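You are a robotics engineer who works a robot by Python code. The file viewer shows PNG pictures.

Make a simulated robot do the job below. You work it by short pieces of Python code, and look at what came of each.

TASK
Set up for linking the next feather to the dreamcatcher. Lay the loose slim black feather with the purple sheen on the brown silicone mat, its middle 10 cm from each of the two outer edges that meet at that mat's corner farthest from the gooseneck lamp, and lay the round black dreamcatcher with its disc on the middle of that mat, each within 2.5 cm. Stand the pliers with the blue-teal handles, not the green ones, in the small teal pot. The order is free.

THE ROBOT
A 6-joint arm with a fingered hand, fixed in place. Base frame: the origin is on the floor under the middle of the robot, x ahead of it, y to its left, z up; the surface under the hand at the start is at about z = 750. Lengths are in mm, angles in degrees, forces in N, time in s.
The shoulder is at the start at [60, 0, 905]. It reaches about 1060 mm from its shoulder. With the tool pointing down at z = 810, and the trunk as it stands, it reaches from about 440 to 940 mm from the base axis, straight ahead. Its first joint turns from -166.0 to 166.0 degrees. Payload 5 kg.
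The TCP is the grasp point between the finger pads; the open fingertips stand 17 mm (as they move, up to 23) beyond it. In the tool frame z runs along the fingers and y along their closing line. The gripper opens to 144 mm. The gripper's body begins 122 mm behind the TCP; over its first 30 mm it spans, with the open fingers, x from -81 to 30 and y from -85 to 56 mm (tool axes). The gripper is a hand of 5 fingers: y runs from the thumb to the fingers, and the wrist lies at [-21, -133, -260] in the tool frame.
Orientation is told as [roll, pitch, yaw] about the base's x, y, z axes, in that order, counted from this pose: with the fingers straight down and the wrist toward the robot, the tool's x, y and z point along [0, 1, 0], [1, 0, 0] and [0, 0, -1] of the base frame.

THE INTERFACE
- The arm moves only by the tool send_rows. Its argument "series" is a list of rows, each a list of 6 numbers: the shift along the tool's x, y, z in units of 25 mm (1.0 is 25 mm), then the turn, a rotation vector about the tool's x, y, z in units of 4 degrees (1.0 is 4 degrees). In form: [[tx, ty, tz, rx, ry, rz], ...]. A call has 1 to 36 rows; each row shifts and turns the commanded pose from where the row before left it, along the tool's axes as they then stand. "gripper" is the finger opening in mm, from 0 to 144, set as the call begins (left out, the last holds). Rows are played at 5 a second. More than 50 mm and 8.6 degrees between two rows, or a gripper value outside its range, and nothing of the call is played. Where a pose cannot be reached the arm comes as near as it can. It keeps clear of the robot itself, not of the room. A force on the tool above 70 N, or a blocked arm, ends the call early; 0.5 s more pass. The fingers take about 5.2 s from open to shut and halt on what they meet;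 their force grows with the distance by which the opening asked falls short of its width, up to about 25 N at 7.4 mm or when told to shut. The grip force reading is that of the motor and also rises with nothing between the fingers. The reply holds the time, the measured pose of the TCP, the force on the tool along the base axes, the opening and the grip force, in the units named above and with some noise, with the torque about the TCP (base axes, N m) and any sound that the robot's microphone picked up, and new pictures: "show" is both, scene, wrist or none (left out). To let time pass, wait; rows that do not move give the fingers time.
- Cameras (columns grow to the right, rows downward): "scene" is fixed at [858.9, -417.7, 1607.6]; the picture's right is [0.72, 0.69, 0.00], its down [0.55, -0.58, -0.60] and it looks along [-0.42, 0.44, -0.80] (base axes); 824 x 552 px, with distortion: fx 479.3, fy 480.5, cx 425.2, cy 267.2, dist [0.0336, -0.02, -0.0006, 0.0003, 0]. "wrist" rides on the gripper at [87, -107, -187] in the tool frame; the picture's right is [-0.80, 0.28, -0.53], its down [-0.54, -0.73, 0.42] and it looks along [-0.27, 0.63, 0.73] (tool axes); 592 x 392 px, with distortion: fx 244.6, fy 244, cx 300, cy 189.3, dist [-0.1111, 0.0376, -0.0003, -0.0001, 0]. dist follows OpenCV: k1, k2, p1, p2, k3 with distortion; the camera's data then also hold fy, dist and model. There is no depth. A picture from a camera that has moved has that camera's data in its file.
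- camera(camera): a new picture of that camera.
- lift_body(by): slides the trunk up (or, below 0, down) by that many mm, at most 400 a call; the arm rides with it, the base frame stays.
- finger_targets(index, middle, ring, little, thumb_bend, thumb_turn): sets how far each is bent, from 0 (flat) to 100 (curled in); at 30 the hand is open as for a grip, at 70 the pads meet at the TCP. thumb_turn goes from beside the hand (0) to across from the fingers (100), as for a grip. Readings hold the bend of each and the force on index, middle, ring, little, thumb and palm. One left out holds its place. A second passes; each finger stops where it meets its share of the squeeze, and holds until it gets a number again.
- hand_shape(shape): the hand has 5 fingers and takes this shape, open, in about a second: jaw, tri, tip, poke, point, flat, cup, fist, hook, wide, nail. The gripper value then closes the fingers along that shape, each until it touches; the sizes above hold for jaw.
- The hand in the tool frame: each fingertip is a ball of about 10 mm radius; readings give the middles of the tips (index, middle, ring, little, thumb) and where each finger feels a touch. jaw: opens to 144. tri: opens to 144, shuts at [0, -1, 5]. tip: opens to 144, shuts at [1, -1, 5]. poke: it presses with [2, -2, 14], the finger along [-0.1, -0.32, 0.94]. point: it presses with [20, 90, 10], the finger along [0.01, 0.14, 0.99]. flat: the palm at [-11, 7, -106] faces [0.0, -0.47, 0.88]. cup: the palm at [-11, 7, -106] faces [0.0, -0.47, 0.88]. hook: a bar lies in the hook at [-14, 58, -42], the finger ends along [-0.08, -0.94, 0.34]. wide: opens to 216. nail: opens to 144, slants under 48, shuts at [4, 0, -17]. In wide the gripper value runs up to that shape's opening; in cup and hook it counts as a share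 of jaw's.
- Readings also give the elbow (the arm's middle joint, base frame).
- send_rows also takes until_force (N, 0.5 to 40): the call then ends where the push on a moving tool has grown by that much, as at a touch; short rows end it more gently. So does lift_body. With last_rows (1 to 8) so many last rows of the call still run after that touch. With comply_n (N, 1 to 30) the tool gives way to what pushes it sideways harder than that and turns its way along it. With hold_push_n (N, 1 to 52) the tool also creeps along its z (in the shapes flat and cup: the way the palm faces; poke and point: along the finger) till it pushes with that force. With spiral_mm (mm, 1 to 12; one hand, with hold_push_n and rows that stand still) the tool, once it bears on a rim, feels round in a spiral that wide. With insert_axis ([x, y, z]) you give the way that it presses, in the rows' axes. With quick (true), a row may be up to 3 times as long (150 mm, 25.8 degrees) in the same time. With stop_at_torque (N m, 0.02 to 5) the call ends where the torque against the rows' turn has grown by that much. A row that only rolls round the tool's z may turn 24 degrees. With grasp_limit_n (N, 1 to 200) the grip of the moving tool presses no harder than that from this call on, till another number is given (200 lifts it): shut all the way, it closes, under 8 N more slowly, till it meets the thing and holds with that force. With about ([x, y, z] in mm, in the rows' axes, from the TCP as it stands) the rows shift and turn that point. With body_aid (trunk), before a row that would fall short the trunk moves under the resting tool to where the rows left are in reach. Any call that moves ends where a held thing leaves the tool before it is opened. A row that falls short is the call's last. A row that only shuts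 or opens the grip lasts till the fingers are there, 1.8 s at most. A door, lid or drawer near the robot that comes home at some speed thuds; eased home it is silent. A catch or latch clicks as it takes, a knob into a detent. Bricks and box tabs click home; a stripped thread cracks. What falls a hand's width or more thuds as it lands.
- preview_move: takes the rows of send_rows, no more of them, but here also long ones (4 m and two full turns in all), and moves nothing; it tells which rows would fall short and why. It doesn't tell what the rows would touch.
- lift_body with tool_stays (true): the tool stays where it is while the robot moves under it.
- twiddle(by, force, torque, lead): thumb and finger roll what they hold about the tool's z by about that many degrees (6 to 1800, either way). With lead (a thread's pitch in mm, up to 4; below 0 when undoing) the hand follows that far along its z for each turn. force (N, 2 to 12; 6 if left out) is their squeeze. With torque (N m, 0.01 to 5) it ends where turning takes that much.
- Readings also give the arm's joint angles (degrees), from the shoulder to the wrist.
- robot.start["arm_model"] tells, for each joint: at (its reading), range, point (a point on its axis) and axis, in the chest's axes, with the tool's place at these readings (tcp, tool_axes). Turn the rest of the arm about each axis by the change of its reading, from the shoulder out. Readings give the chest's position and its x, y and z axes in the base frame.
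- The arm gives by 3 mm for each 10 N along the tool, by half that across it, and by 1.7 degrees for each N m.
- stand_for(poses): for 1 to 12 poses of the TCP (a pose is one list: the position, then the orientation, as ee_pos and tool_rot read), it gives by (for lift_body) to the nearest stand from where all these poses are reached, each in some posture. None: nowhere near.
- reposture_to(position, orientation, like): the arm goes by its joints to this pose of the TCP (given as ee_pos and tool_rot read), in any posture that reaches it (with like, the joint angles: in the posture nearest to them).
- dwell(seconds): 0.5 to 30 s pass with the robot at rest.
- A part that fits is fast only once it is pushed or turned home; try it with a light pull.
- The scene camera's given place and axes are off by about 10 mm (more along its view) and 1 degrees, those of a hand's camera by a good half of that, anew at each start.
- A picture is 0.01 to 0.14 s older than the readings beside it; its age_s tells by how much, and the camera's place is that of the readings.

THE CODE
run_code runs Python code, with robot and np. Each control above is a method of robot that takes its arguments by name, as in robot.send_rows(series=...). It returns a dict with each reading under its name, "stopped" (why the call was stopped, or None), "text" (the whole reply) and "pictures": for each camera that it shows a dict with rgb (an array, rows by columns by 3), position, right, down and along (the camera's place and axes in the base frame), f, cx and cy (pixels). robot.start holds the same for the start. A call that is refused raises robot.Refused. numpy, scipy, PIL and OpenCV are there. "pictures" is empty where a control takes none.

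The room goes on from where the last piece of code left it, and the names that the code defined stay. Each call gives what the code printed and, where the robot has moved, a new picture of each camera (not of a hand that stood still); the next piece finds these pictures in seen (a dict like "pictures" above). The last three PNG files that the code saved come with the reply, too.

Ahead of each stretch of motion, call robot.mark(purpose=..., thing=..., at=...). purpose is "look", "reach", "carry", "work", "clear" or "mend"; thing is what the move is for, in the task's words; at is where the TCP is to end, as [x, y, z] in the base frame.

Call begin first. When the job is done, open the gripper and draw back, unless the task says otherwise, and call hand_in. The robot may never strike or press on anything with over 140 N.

Request:
begin()

```text
The code runs in /workdir/runs/start0.
clock: 0.0
ee_pos: [467.5, -18.6, 1061.6]
tool_rot: [0.0, -0.1, 0.0]
wrist_force: [0.4, 0.2, 0.1]
ft_torque: [0.0, 0.0, 0.0]
finger_gap: 143.6
grip_force: 0.0
shape: jaw
bend: [30.0, 30.0, 30.0, 30.0, 30.0, 97.0]
finger forces: [0.1, 0.0, 0.0, 0.1, 0.0, 0.0]
fingertips: [[8.7, 80.6, 5.0], [-16.0, 82.0, 6.2], [-38.8, 83.5, 0.4], [-61.6, 80.1, -26.0], [-0.1, -83.6, 2.7]]
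joint angles: [8.2, -27.1, 0.0, 110.6, -13.7, 70.5, -28.9]
elbow: [-61.9, 18.9, 1234.3]
trunk travel left (down, up): [-314.0, 276.0]
chest position: [-0.7, 0.6, 904.9]
chest axes: [[1.0, 0.0004, -0.0001], [-0.0004, 1.0, -0.0004], [0.0001, 0.0004, 1.0]]
at 0 s; pictures: scene, wrist
```

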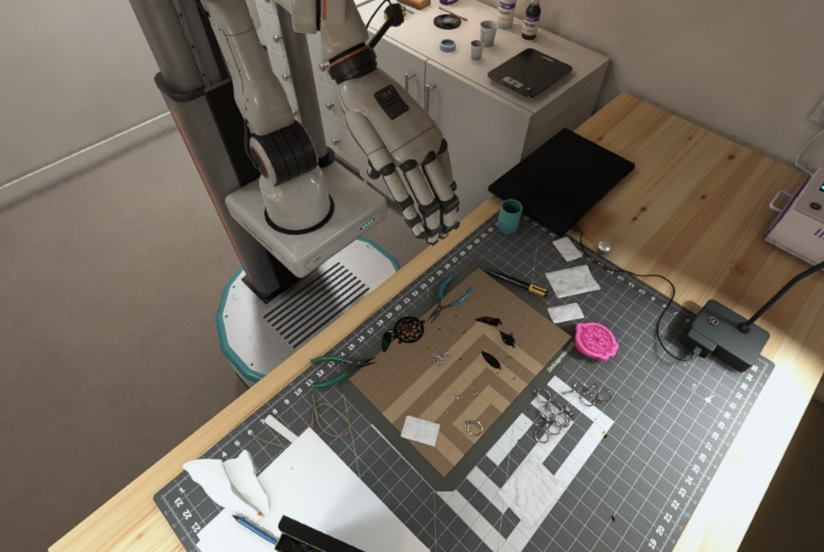

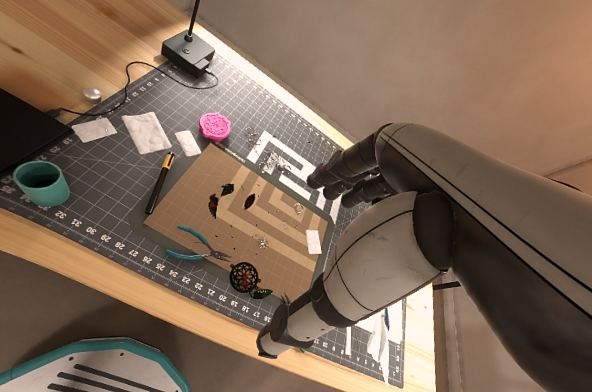

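```python
from PIL import Image
import cv2
print(robot.start.keys())
for k,v in robot.start['pictures'].items():
    print(k,{a:(b if a!='rgb' else b.shape) for a,b in v.items()})
print(robot.start['arm_model'])
S0=robot.start['pictures']['scene'];W0=robot.start['pictures']['wrist']
def crop(p,box,s,name):
    im=Image.fromarray(p['rgb'] if isinstance(p,dict) else p).crop(box)
    im=im.resize((im.width*s,im.height*s),Image.BICUBIC); im.save(name)
crop(S0,(300,180,640,500),4,'a.png')
crop(W0,(110,110,350,320),5,'b.png')
```

```text
dict_keys(['stopped', 'text', 'clock', 'ee_pos', 'tool_rot', 'wrist_force', 'ft_torque', 'finger_gap', 'grip_force', 'shape', 'bend', 'finger forces', 'fingertips', 'joint angles', 'elbow', 'trunk travel left (down, up)', 'chest position', 'chest axes', 'pictures', 'arm_model'])
scene {'position': array([ 858.9, -417.7, 1607.6]), 'right': array([0.7239, 0.6899, 0.    ]), 'down': array([ 0.5509, -0.578 , -0.6021]), 'along': array([-0.4154,  0.4358, -0.7985]), 'f': 479.3, 'cx': 425.2, 'cy': 267.2, 'fy': 480.5, 'dist': array([ 0.0336, -0.02  , -0.0006,  0.0003,  0.    ]), 'model': 'radial', 'age_s': 0.094, 'rgb': (552, 824, 3)}
wrist {'position': array([ 361.5,   70.1, 1248.9]), 'right': array([ 0.2829, -0.7969,  0.5337]), 'down': array([-0.7258, -0.5416, -0.4241]), 'along': array([ 0.627 , -0.2674, -0.7316]), 'f': 244.6, 'cx': 300.0, 'cy': 189.3, 'fy': 244.0, 'dist': array([-1.111e-01,  3.760e-02, -3.000e-04, -1.000e-04,  0.000e+00]), 'model': 'radial', 'age_s': 0.042, 'rgb': (392, 592, 3)}
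{'at': [8.22, -27.13, 0.0, 110.61, -13.72, 70.45, -28.93], 'range': [[-164.0, 164.0], [-84.0, 118.0], [0.0, 0.0], [2.0, 147.0], [-164.0, 164.0], [-164.0, 164.0], [-172.0, 172.0]], 'point': [[59.9, -0.3, -171.4], [59.9, -0.3, 0.2], [12.0, 6.6, 94.7], [-65.3, 17.6, 332.9], [59.4, -0.4, 386.7], [333.7, -40.1, 418.4], [375.8, -40.0, 362.5]], 'axis': [[0.0001, 0.0004, -1.0], [0.1431, 0.9897, 0.0004], [0.0, 0.0, 0.0], [0.1431, 0.9897, 0.0004], [0.9833, -0.1422, 0.1136], [0.6353, 0.7582, -0.1469], [0.6019, 0.0006, -0.7986]], 'slides': [False, False, False, False, False, False, False], 'tcp': [467.1, -18.6, 158.2], 'tool_axes': [[-0.0004, 1.0, 0.0005], [1.0, 0.0004, 0.0001], [0.0001, 0.0005, -1.0]]}
at 0 s; pictures: a.png, b.png
```

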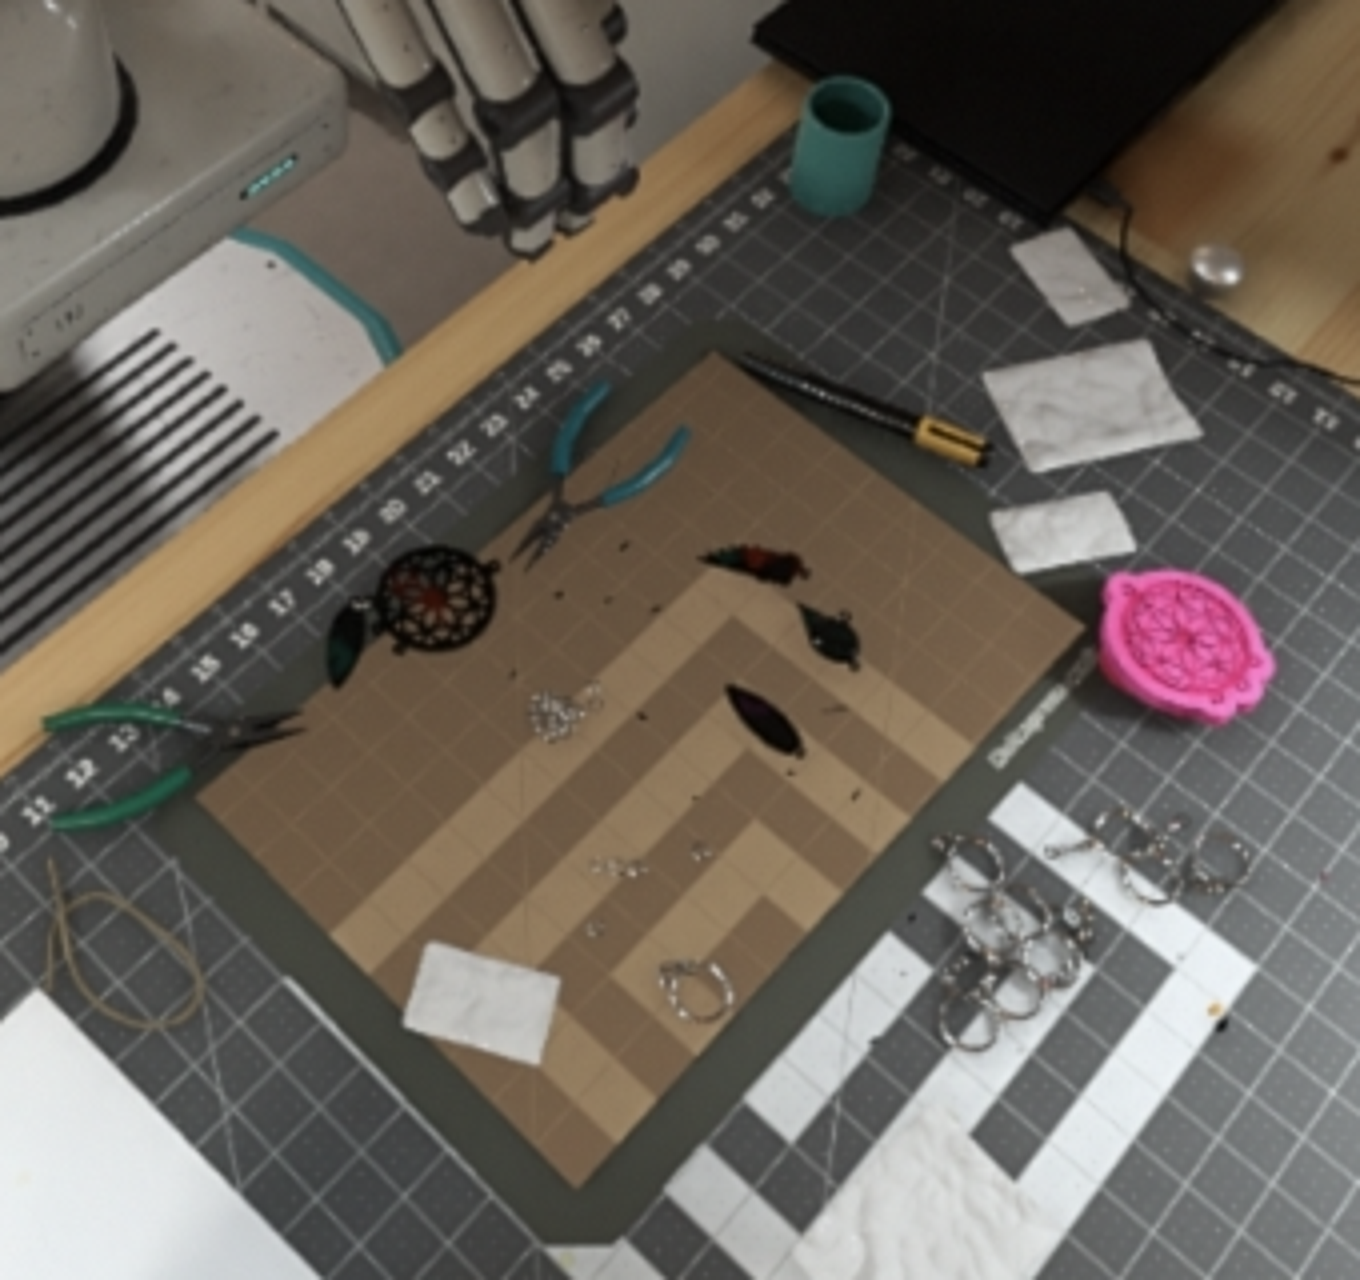

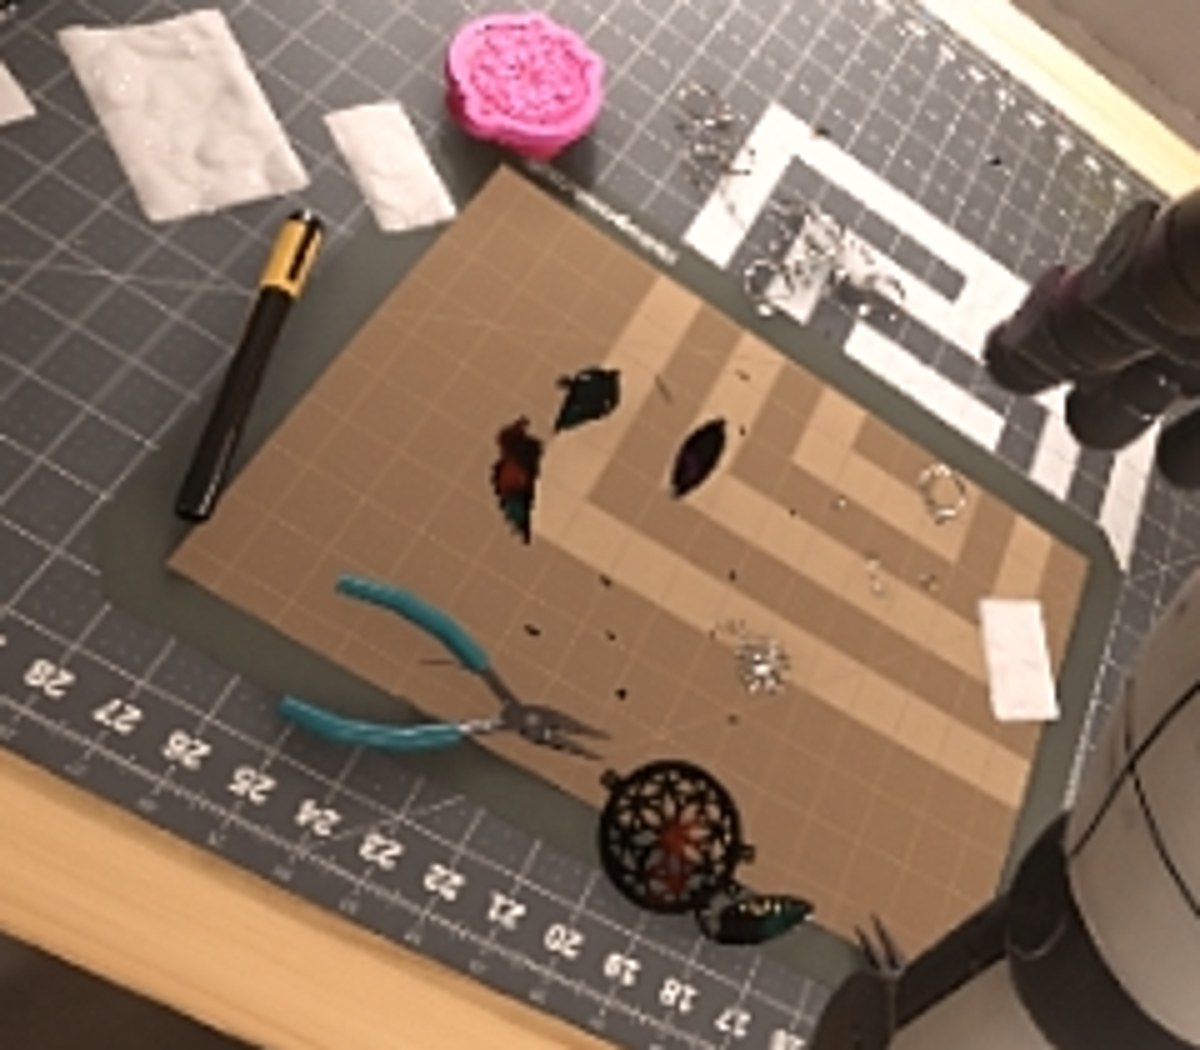

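```python
from scipy.spatial.transform import Rotation as Rot
def K(p): return np.array([[p['f'],0,p['cx']],[0,p['fy'],p['cy']],[0,0,1.]])
def RC(p):
    M=np.array([p['right'],p['down'],p['along']],float)
    u,s,vt=np.linalg.svd(M); return u@vt
def proj(p,P):
    P=np.atleast_2d(np.array(P,float)); c=(P-p['position'])@RC(p).T
    x=c[:,0]/c[:,2];y=c[:,1]/c[:,2];k1,k2,p1,p2,k3=p['dist'];r=x*x+y*y
    d=1+k1*r+k2*r*r+k3*r**3
    xd=x*d+2*p1*x*y+p2*(r+2*x*x);yd=y*d+p1*(r+2*y*y)+2*p2*x*y
    return np.stack([xd*p['f']+p['cx'],yd*p['fy']+p['cy']],1)
def ray(p,uv):
    n=cv2.undistortPointsIter(np.array(uv,float).reshape(-1,1,2),K(p),np.array(p['dist'],float),None,None,(3,100,1e-9)).reshape(-1,2)
    d=np.c_[n,np.ones(len(n))]@RC(p); return d/np.linalg.norm(d,axis=1)[:,None]
def onz(p,uv,z):
    d=ray(p,uv); t=(z-p['position'][2])/d[:,2]; return p['position']+d*t[:,None]
def tri(obs):
    A=np.zeros((3,3));b=np.zeros(3)
    for p,uv in obs:
        d=ray(p,[uv])[0];M=np.eye(3)-np.outer(d,d);A+=M;b+=M@p['position']
    X=np.linalg.solve(A,b)
    return X,[np.round(proj(p,X)[0]-uv,1) for p,uv in obs]
def avg(cam,n=8):
    ps=[robot.camera(camera=cam)['pictures'][cam] for i in range(n)]
    p=dict(ps[-1]); p['rgb']=np.mean([q['rgb'].astype(float) for q in ps],0).round().astype(np.uint8)
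    for k in ('position','right','down','along'): p[k]=np.mean([q[k] for q in ps],0)
    return p
def top(p,x0,x1,y0,y1,z,s,name=None,grid=50,gam=1.0):
    # picture: up = +x, left = +y
    xs=x1-np.arange(int((x1-x0)*s))/s; ys=y1-np.arange(int((y1-y0)*s))/s
    X,Y=np.meshgrid(xs,ys,indexing='ij')
    uv=proj(p,np.c_[X.ravel(),Y.ravel(),np.full(X.size,z)]).astype(np.float32)
    im=cv2.remap(p['rgb'],uv[:,0].reshape(X.shape),uv[:,1].reshape(X.shape),cv2.INTER_CUBIC)
    im=(255*(im/255.)**gam).astype(np.uint8)
    if grid:
        for x in range(int(np.ceil(x0/grid)*grid),int(x1)+1,grid):
            for y in range(int(np.ceil(y0/grid)*grid),int(y1)+1,grid):
                cv2.drawMarker(im,(int((y1-y)*s),int((x1-x)*s)),(0,255,255),cv2.MARKER_CROSS,6,1)
            cv2.putText(im,str(x),(0,int((x1-x)*s)),0,0.45,(255,255,0),1)
        for y in range(int(np.ceil(y0/grid)*grid),int(y1)+1,grid):
            cv2.putText(im,str(y),(int((y1-y)*s)-10,12),0,0.45,(255,255,0),1)
    if name: Image.fromarray(im).save(name)
    return im
S0=avg('scene');W0=avg('wrist')
top(S0,320,820,-300,330,752,2,'a.png');top(W0,320,820,-300,330,752,2,'b.png')
print(robot.camera(camera='scene')['text'])
```

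```text
taken
at 0 s; pictures: a.png, b.png
```

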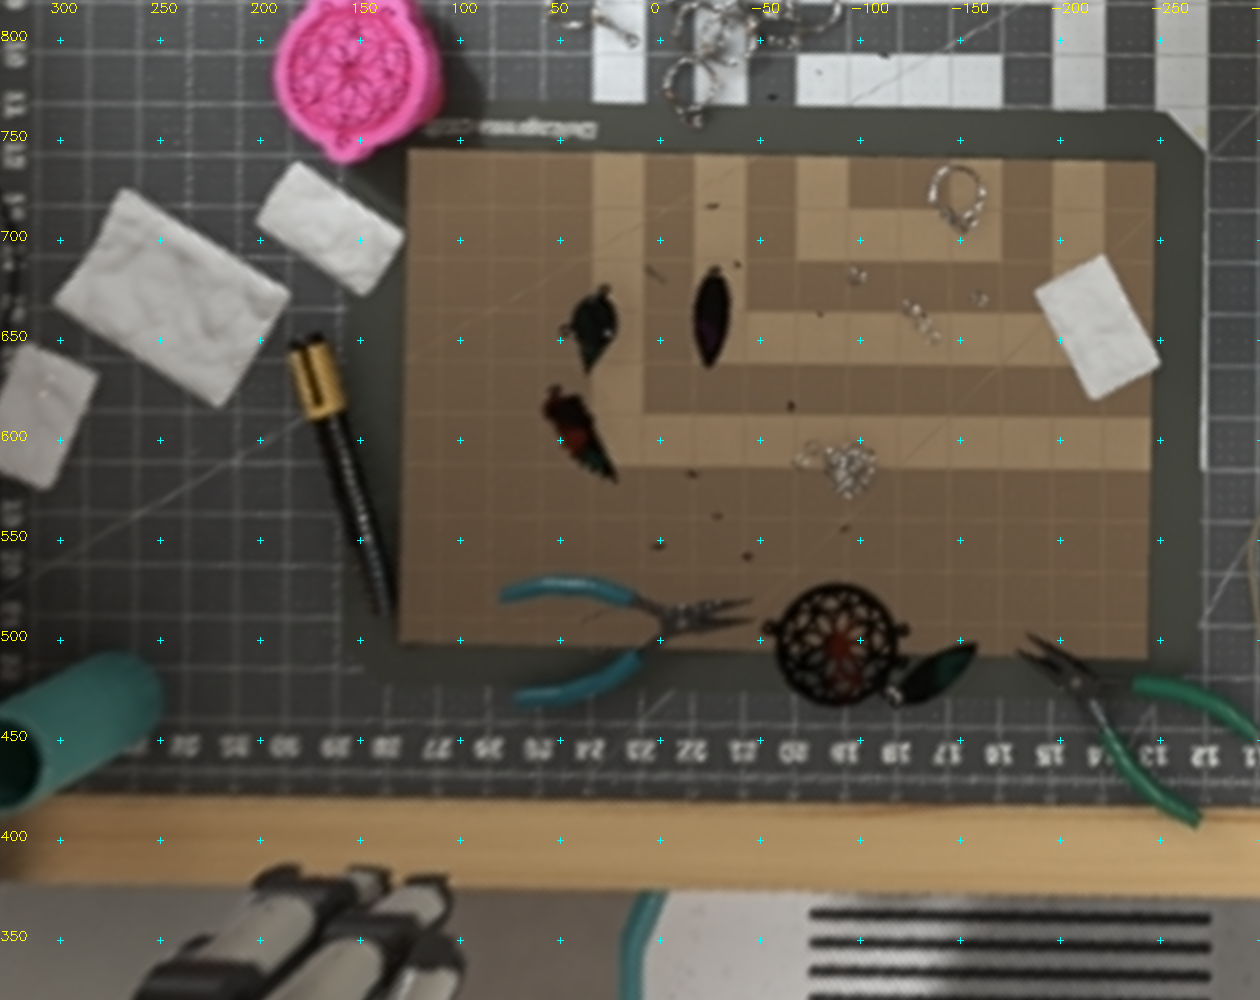

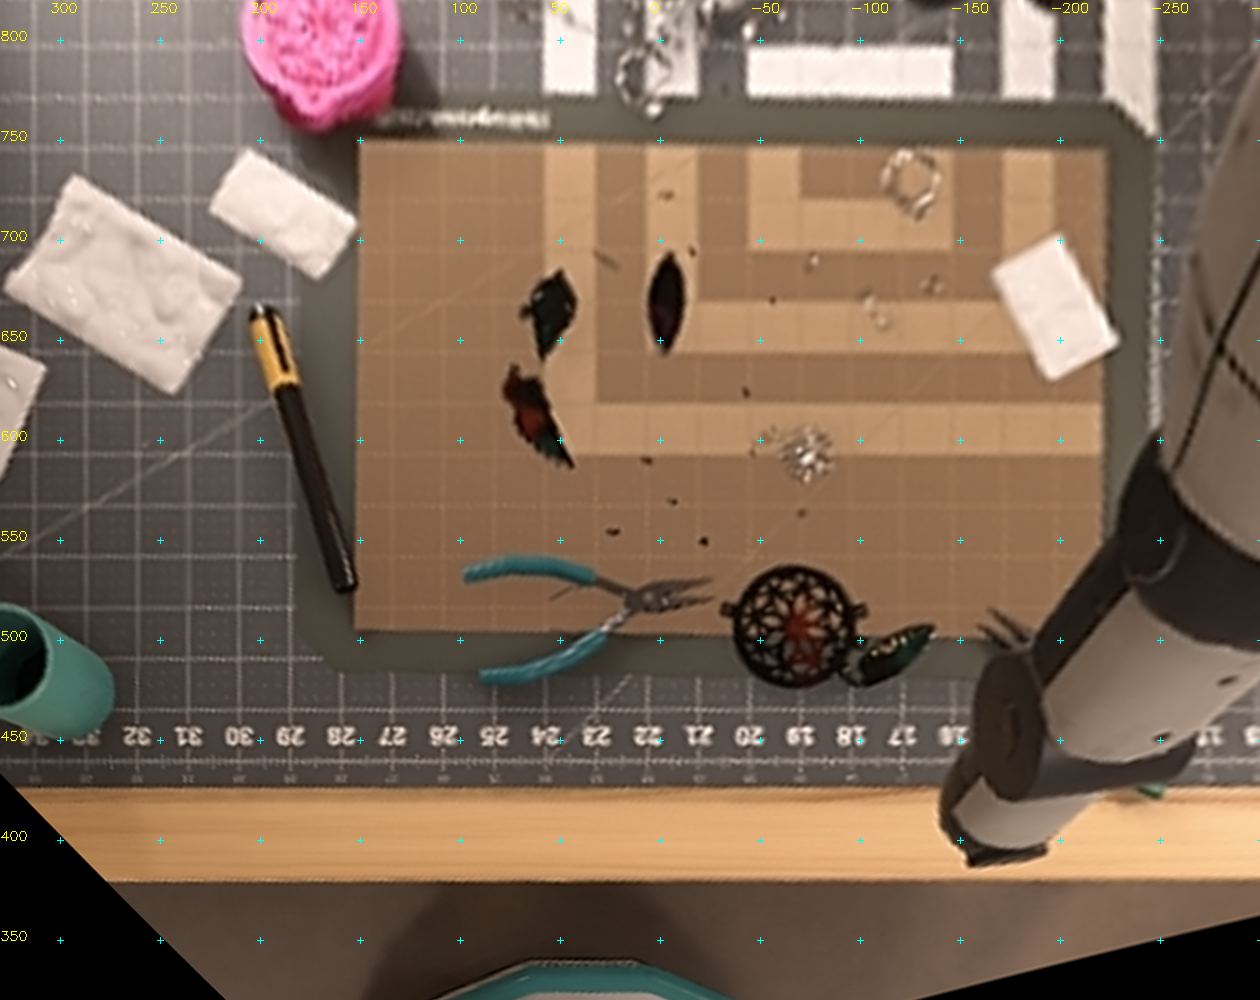

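```python
S0=avg('scene',16);W0=avg('wrist',16)
def crop(p,box,s,name,gam=1.0,tick=10):
    a=p['rgb'] if isinstance(p,dict) else p
    im=Image.fromarray(a).crop(box)
    im=np.array(im.resize((im.width*s,im.height*s),Image.LANCZOS))
    im=(255*(im/255.)**gam).astype(np.uint8)
    if tick:
        for u in range(int(np.ceil(box[0]/tick)*tick),box[2],tick):
            x=int((u-box[0]+.5)*s); cv2.line(im,(x,0),(x,8),(255,255,0),1); cv2.putText(im,str(u),(x-12,20),0,0.4,(255,255,0),1)
        for v in range(int(np.ceil(box[1]/tick)*tick),box[3],tick):
            y=int((v-box[1]+.5)*s); cv2.line(im,(0,y),(8,y),(255,255,0),1); cv2.putText(im,str(v),(10,y+4),0,0.4,(255,255,0),1)
    if name: Image.fromarray(im).save(name)
    return im
a=crop(S0,(485,190,535,245),12,None,0.7);b=crop(W0,(5,155,80,210),12,None,0.7)
Image.fromarray(np.hstack([a,b])).save('a.png')
crop(S0,(370,265,485,375),10,'b.png',0.7);crop(W0,(160,215,285,310),10,'c.png',0.7)
```

```text
at 0 s; pictures: a.png, b.png, c.png
```

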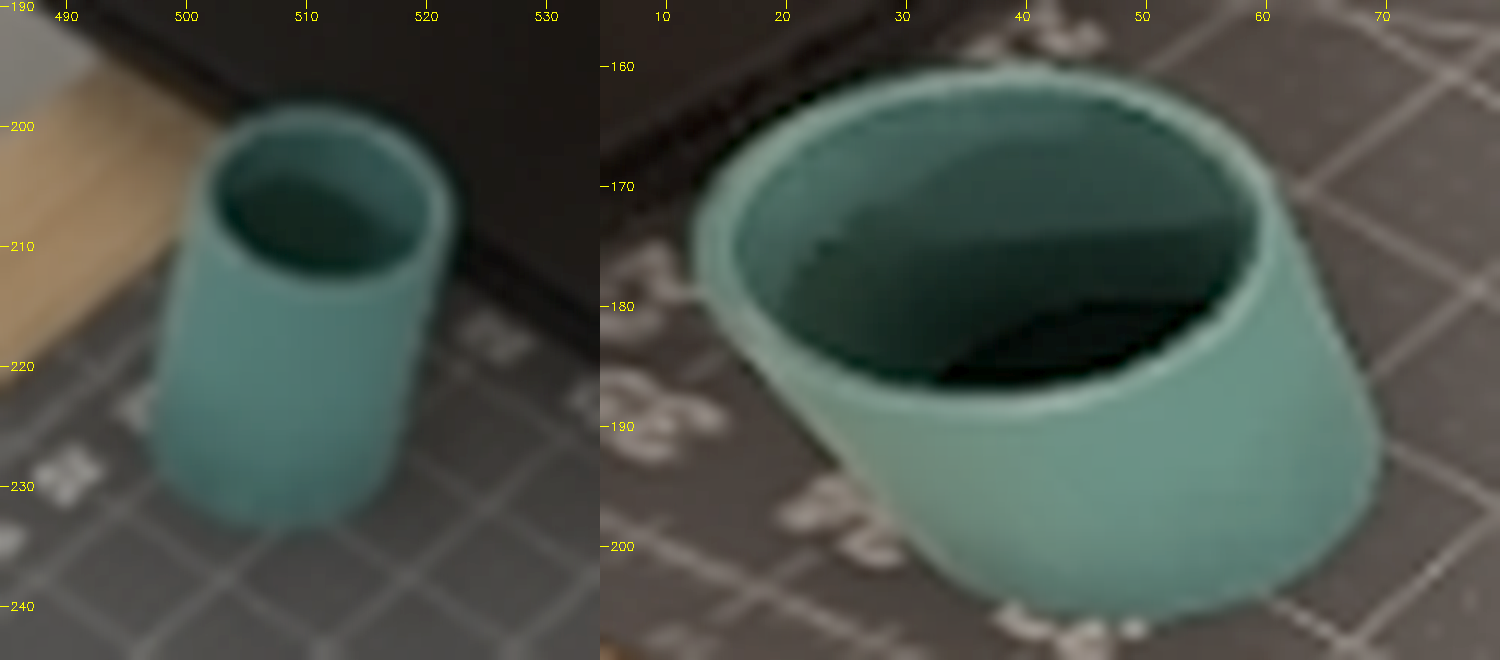

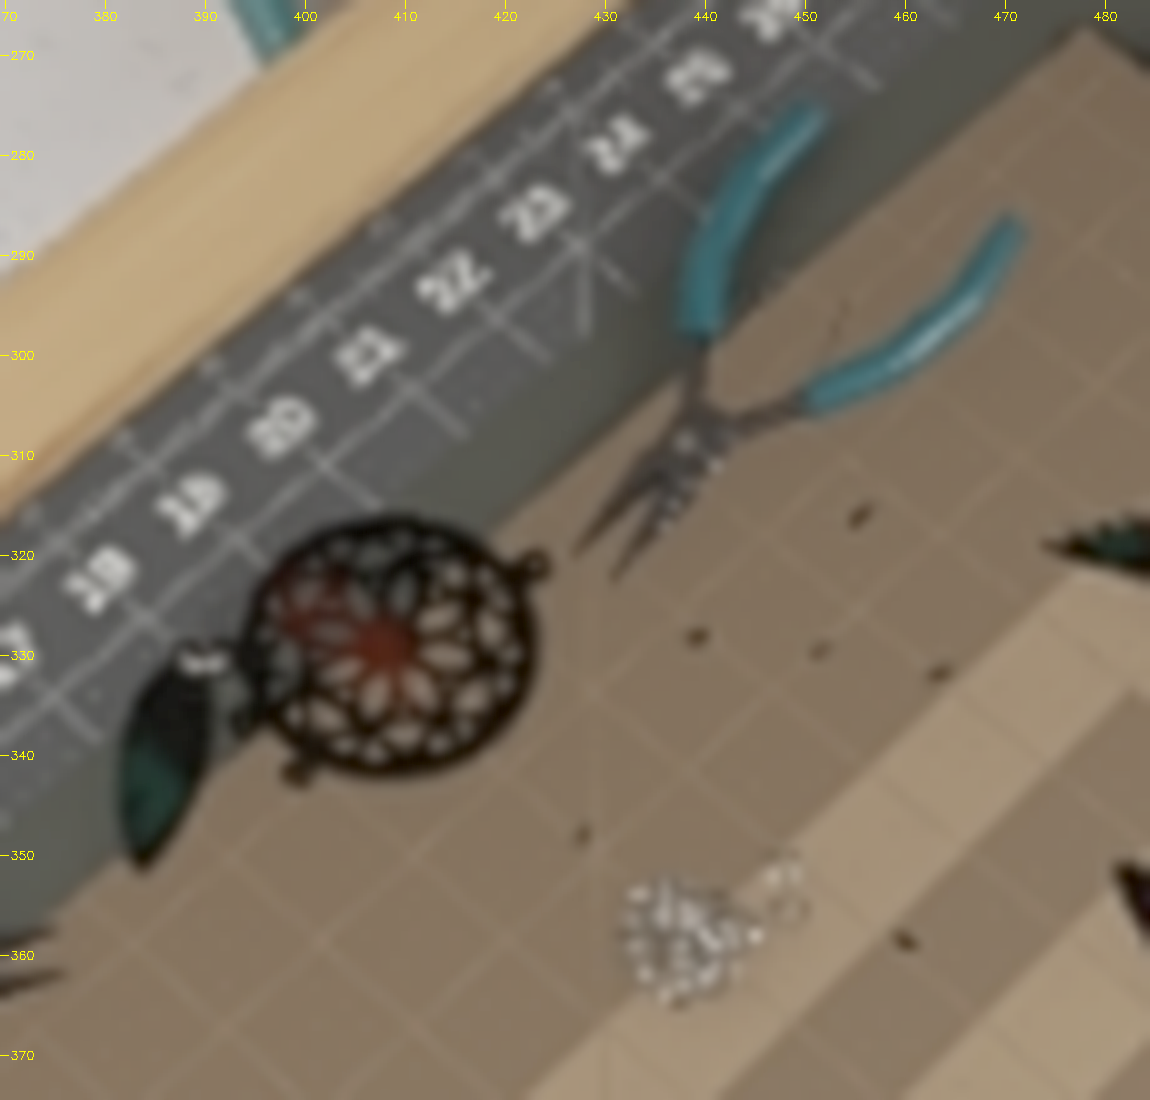

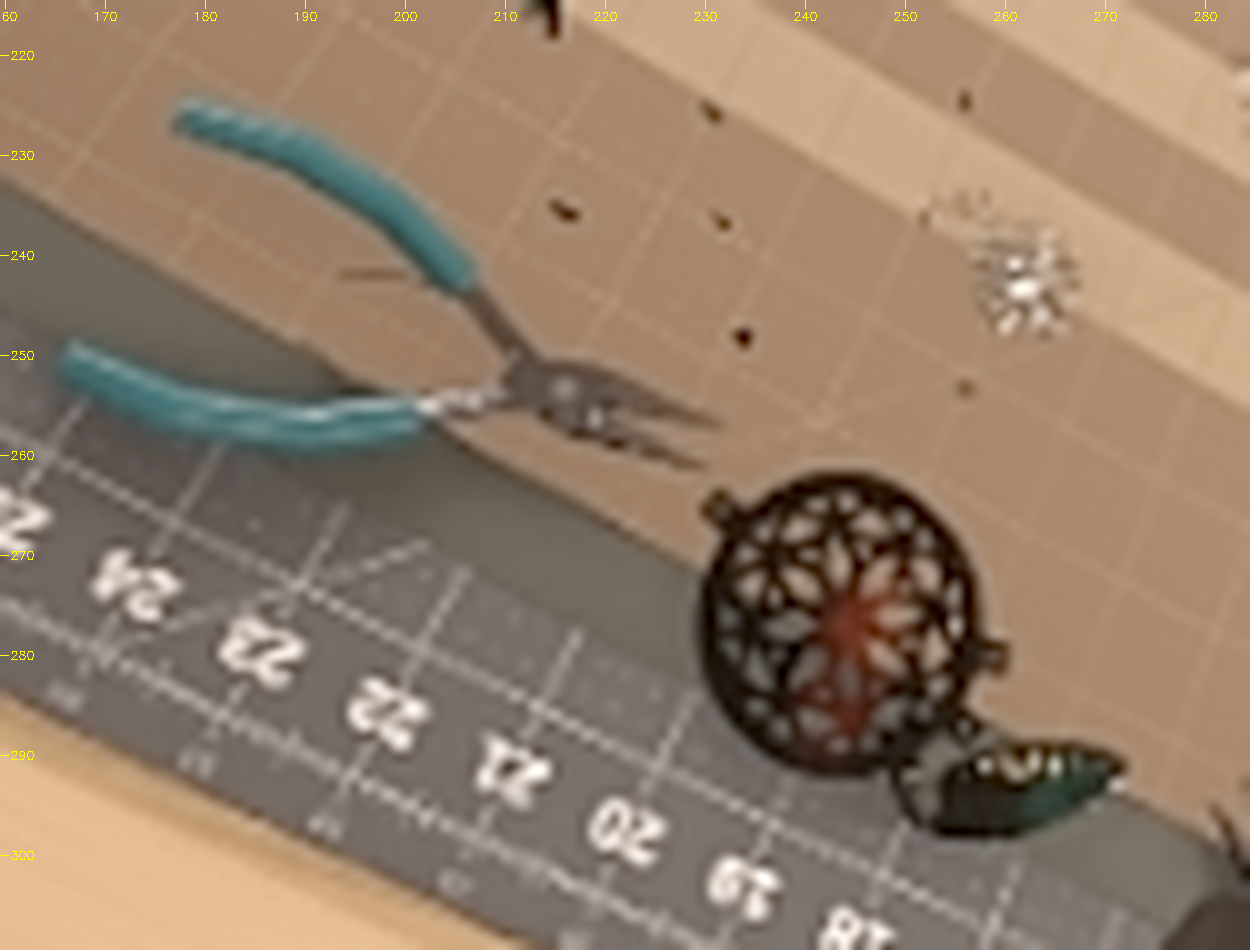

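```python
R0=np.array([[0,1,0],[1,0,0],[0,0,-1.]]).T
def Rof(rpy): return Rot.from_euler('xyz',rpy,degrees=True).as_matrix()@R0
def rpyof(R): return Rot.from_matrix(R@R0.T).as_euler('xyz',degrees=True)
last=robot.start
def pose(r=None):
    r=r or last
    return np.array(r['ee_pos'],float),Rof(r['tool_rot'])
def torows(P,Rs):
    rows=[]
    for i in range(1,len(P)):
        t=Rs[i-1].T@(P[i]-P[i-1])/25
        w=Rot.from_matrix(Rs[i-1].T@Rs[i]).as_rotvec(degrees=True)/4
        rows.append([float(a) for a in np.r_[t,w]])
    return rows
def path(p1,R1,n,via=(),start=None,rs=(0,1)):
    # Bezier through control points, eased; turn done between shares rs of the way
    p0,Ra=start or pose()
    C=np.array([p0,*via,p1],float)
    from math import comb
    w=Rot.from_matrix(Ra.T@R1).as_rotvec()
    P=[];Rs=[]
    for i in range(n+1):
        t=i/n; s=0.5-0.5*np.cos(np.pi*t); m=len(C)-1
        P.append(sum(comb(m,k)*s**k*(1-s)**(m-k)*C[k] for k in range(m+1)))
        q=np.clip((t-rs[0])/(rs[1]-rs[0]),0,1); q=0.5-0.5*np.cos(np.pi*q)
        Rs.append(Ra@Rot.from_rotvec(w*q).as_matrix())
    return P,Rs
def rep(r):
    global last; last=r
    print({k:r.get(k) for k in ('stopped','clock','ee_pos','tool_rot','wrist_force','finger_gap','grip_force','bend','finger forces','joint angles')})
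    p,R=pose(r); T=np.array(r['fingertips']); print('tips tool',T.tolist()); print('tips base',np.round(p+T@R.T,1).tolist())
    return r
for yaw in (-90,90):
    rows=torows(*path([668,-5,825],Rof([0,0,yaw]),20))
    print(yaw,robot.preview_move(series=rows)['text'])
    print(robot.stand_for(poses=[[668,-5,750,0,0,yaw],[580,-145,750,0,0,yaw]])['text'])
```

```text
-90 every row is in reach
fingertips at the last pose, as now bent (base frame): [[676.0, -86.0, 821.0], [651.0, -87.0, 820.0], [628.0, -88.0, 826.0], [606.0, -85.0, 852.0], [667.0, 78.0, 823.0]]
by: 0.0
90 every row is in reach
fingertips at the last pose, as now bent (base frame): [[658.0, 77.0, 821.0], [683.0, 78.0, 820.0], [706.0, 79.0, 826.0], [728.0, 76.0, 852.0], [667.0, -87.0, 823.0]]
by: 100.0
at 0 s; pictures: scene, wrist
```

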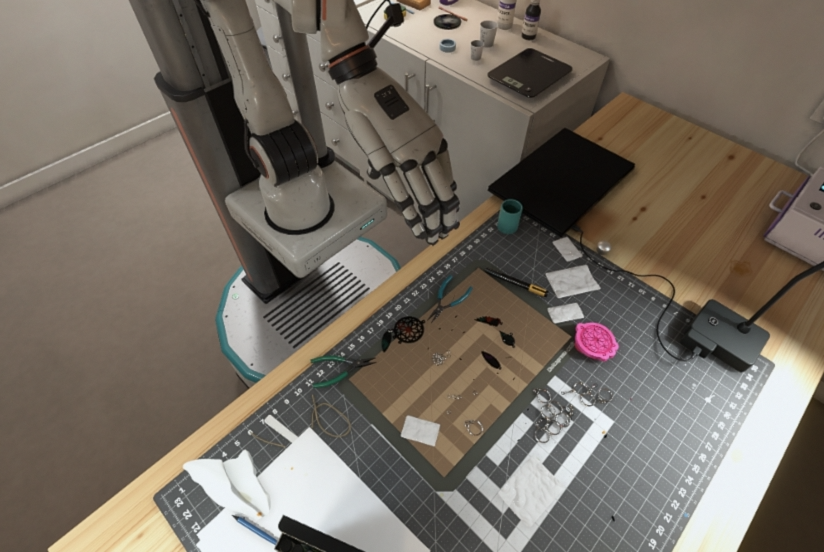

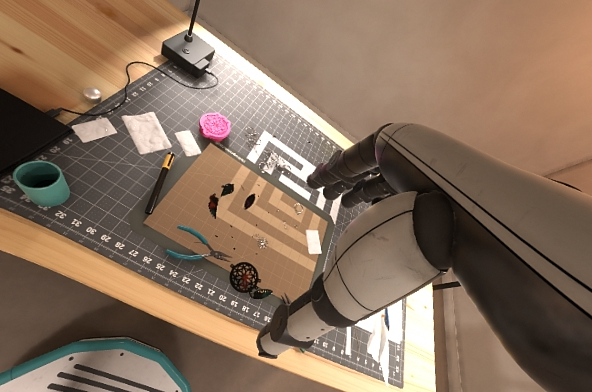

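```python
from scipy.optimize import least_squares
AM=robot.start['arm_model']
def fk(q,chest=np.array([0,0,904.])):
    R=np.eye(3);t=np.zeros(3);pts=[]
    for i in range(7):
        a=np.array(AM['axis'][i]);p=np.array(AM['point'][i]);pts.append(R@p+t+chest)
        if np.linalg.norm(a)<.5: continue
        Ri=Rot.from_rotvec(a/np.linalg.norm(a)*np.radians(q[i]-AM['at'][i])).as_matrix()
        t=t+R@(p-Ri@p);R=R@Ri
    return R@np.array(AM['tcp'])+t+chest,R@np.array(AM['tool_axes']).T,np.array(pts)
def ik(p,R,q0,chest=np.array([0,0,904.])):
    def f(q):
        a,b,_=fk(q,chest);return np.r_[a-p,300*Rot.from_matrix(b@R.T).as_rotvec(),q[2]]
    s=least_squares(f,q0);return s.x,np.linalg.norm(s.fun)
def trace(P,Rs,q=None,every=4):
    q=np.array(last['joint angles']) if q is None else q
    for i,(p,R) in enumerate(zip(P,Rs)):
        q,e=ik(p,R,q)
        if i%every==0 or i==len(P)-1: print(i,np.round(p),np.round(q),round(e,1),'wrist',np.round(fk(q)[2][5]))
    return q
q=trace(*path([668,-5,750],Rof([0,0,-90]),20))
# pot
def circ(c,r,n=60):
    a=np.linspace(0,2*np.pi,n);return np.c_[c[0]+r*np.cos(a),c[1]+r*np.sin(a),np.full(n,c[2])]
def fitc(X):
    s=least_squares(lambda v:np.hypot(X[:,0]-v[0],X[:,1]-v[1])-v[2],[*X[:,:2].mean(0),20]);return np.round(s.x,1)
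w=lambda L:[((x-600)/12+5-.5,y/12+155-.5) for x,y in L]
s=lambda L:[(x/12+485-.5,y/12+190-.5) for x,y in L]
print('base W',fitc(onz(W0,w([(950,570),(1030,610),(1130,620),(1250,597),(1340,540),(1382,460)]),752)))
print('base S',fitc(onz(S0,s([(150,430),(175,485),(230,520),(290,528),(350,512),(398,460)]),752)))
for z in (815,820,825,830):
    print(z,fitc(onz(W0,w([(695,250),(760,140),(880,82),(1020,63),(1180,100),(1280,210),(1220,335),(1100,403),(980,417),(800,375)]),z)),fitc(onz(W0,w([(735,250),(800,150),(1020,90),(1180,125),(1258,220),(1200,320),(1000,392),(820,355)]),z)),fitc(onz(S0,s([(198,185),(240,120),(310,101),(400,125),(453,210),(410,278),(330,292),(240,262)]),z)))
```

```text
0 [ 468.  -19. 1062.] [  8. -27.   0. 111. -14.  70. -29.] 0.0 wrist [ 334.  -40. 1322.]
4 [ 487.  -17. 1032.] [  4. -26.  -0. 114. -21.  64. -11.] 0.0 wrist [ 351.  -18. 1292.]
8 [537. -14. 954.] [ -6. -15.   0. 117. -44.  60.  33.] 0.0 wrist [ 411.   37. 1214.]
12 [599. -10. 858.] [-12.   5.   0. 109. -61.  69.  72.] 0.0 wrist [ 512.   94. 1118.]
16 [649.  -6. 780.] [-13.  25.  -0.  94. -63.  82.  88.] 0.0 wrist [ 608.  122. 1040.]
20 [668.  -5. 750.] [-12.  33.   0.  87. -63.  87.  92.] 0.0 wrist [ 647.  128. 1010.]
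base W [474.4 296.8  23.9]
base S [470.3 274.1  24.6]
815 [475.1 298.2  24.1] [475.2 297.9  21.1] [468.7 278.2  24.8]
820 [473.8 295.6  23.9] [473.9 295.3  20.9] [471.2 273.8  24.6]
825 [472.5 292.9  23.6] [472.6 292.7  20.6] [473.7 269.4  24.5]
830 [471.2 290.3  23.3] [471.2 290.1  20.4] [476.1 265.   24.3]
at 0 s; pictures: none, as the robot has not moved
```

```python
views=[]
def snap(n=8):
    w=avg('wrist',n); s=avg('scene',n); w['ee']=pose(); w['tips']=np.array(last['fingertips']); s['ee']=w['ee']; s['tips']=w['tips']
    views.append((w,s)); return w,s
W0['ee']=pose();S0['ee']=pose();W0['tips']=S0['tips']=np.array(last['fingertips']);views.append((W0,S0))
robot.mark(purpose='reach',thing='loose slim black feather with the purple sheen',at=[668,-5,750])
rep(robot.hand_shape(shape='nail'))
rep(robot.send_rows(series=torows(*path([668,-5,810],Rof([0,0,-90]),21)),gripper=30))
W1,S1=snap()
```

```text
{'stopped': None, 'clock': 0.9, 'ee_pos': [467.4, -18.7, 1061.8], 'tool_rot': [-0.1, -0.1, 0.0], 'wrist_force': [-0.8, 0.9, 0.7], 'finger_gap': 139.9, 'grip_force': 0.0, 'bend': [32.0, 90.0, 94.0, 93.0, 31.0, 97.0], 'finger forces': [0.0, 0.1, 0.1, 0.0, 0.0, 0.1], 'joint angles': [8.1, -27.2, 0.0, 110.6, -13.8, 70.4, -28.8]}
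tips tool [[-0.2, 76.6, 6.0], [-13.0, -4.7, -60.5], [-36.3, -9.2, -76.0], [-52.3, -13.2, -80.3], [-0.1, -83.6, 2.7]]
tips base [[544.0, -18.9, 1055.9], [462.6, -31.6, 1122.3], [458.1, -54.9, 1137.8], [454.1, -70.9, 1142.2], [383.8, -18.8, 1059.0]]
{'stopped': None, 'clock': 6.2, 'ee_pos': [667.3, -3.8, 810.3], 'tool_rot': [-0.1, 0.0, -89.9], 'wrist_force': [0.6, 0.5, 0.0], 'finger_gap': 29.4, 'grip_force': 0.1, 'bend': [71.0, 93.0, 95.0, 96.0, 48.0, 100.0], 'finger forces': [0.1, 0.1, 0.0, 0.0, 0.0, 0.0], 'joint angles': [-12.3, 28.9, 0.0, 84.0, -65.1, 94.2, 85.0]}
tips tool [[2.9, 24.4, -15.9], [-11.8, -5.0, -67.6], [-34.5, -10.3, -77.8], [-52.2, -11.3, -88.8], [2.9, -27.1, -17.8]]
tips base [[670.3, -28.2, 826.2], [655.6, 1.2, 877.9], [632.9, 6.4, 888.2], [615.2, 7.4, 899.2], [670.2, 23.3, 828.1]]
at 6 s; pictures: scene, wrist
```

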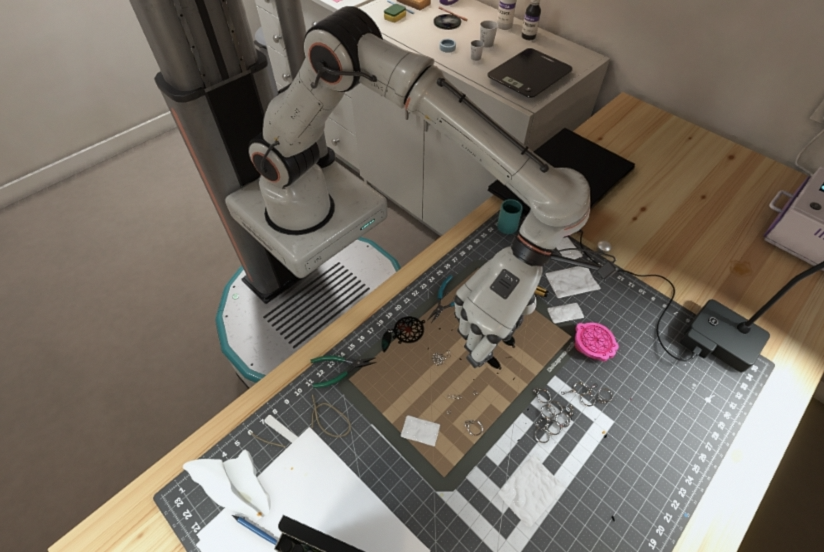

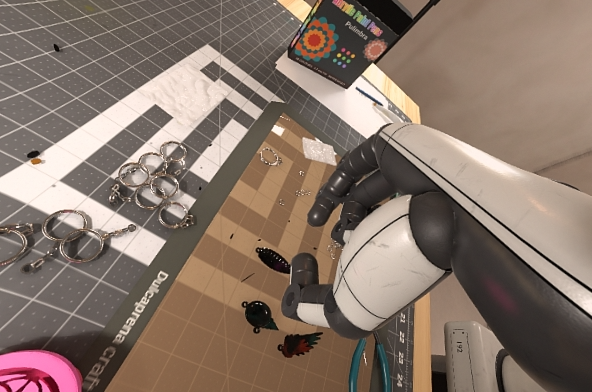

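```python
crop(W1,(220,160,400,370),6,'a.png',0.8)
top(W1,420,920,-300,330,752,2,'b.png')
crop(S1,(440,290,540,390),9,'c.png',0.8)
p,R=W1['ee'];print(proj(W1,p+W1['tips']@R.T),proj(S1,p+W1['tips']@R.T))
print(R.T@(W1['position']-p), RC(W1)@R)
p,R=W0['ee'];print(R.T@(W0['position']-p), RC(W0)@R)
print(last['text'])
```

```text
[[314.82409015 214.5301785 ]
 [360.9203683  231.76075147]
 [392.19041541 248.7743839 ]
 [420.62452461 257.36567394]
 [300.28272423 263.35439806]] [[497.97380237 345.22091686]
 [505.32289394 315.43937354]
 [497.77022065 302.99210948]
 [491.01450869 293.46998621]
 [515.3413703  326.7119468 ]]
[  88.15958087 -106.84572454 -187.45415293] [[-0.79569895  0.28696469 -0.53339897]
 [-0.5446094  -0.72436952  0.4227167 ]
 [-0.26507319  0.62684932  0.73266373]]
[  88.7        -105.67293855 -187.48471953] [[-0.7969498   0.2838128  -0.53321788]
 [-0.54163159 -0.7265434   0.42281192]
 [-0.26740649  0.62576752  0.73274059]]
clock: 6.2
ee_pos: [667.3, -3.8, 810.3]
tool_rot: [-0.1, 0.0, -89.9]
wrist_force: [0.6, 0.5, 0.0]
ft_torque: [-0.01, 0.0, -0.05]
finger_gap: 29.4
grip_force: 0.1
shape: nail
bend: [71.0, 93.0, 95.0, 96.0, 48.0, 100.0]
finger forces: [0.1, 0.1, 0.0, 0.0, 0.0, 0.0]
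fingertips: [[2.9, 24.4, -15.9], [-11.8, -5.0, -67.6], [-34.5, -10.3, -77.8], [-52.2, -11.3, -88.8], [2.9, -27.1, -17.8]]
joint angles: [-12.3, 28.9, 0.0, 84.0, -65.1, 94.2, 85.0]
elbow: [259.3, 48.1, 1196.1]
joints allow a turn about the tool's z of: [60.0, -80.0]
trunk travel left (down, up): [-314.0, 276.0]
chest position: [1.4, -0.7, 904.0]
chest axes: [[1.0, 0.0, -0.0012], [0.0, 1.0, -0.0006], [0.0012, 0.0006, 1.0]]
at 6 s; pictures: a.png, b.png, c.png
```

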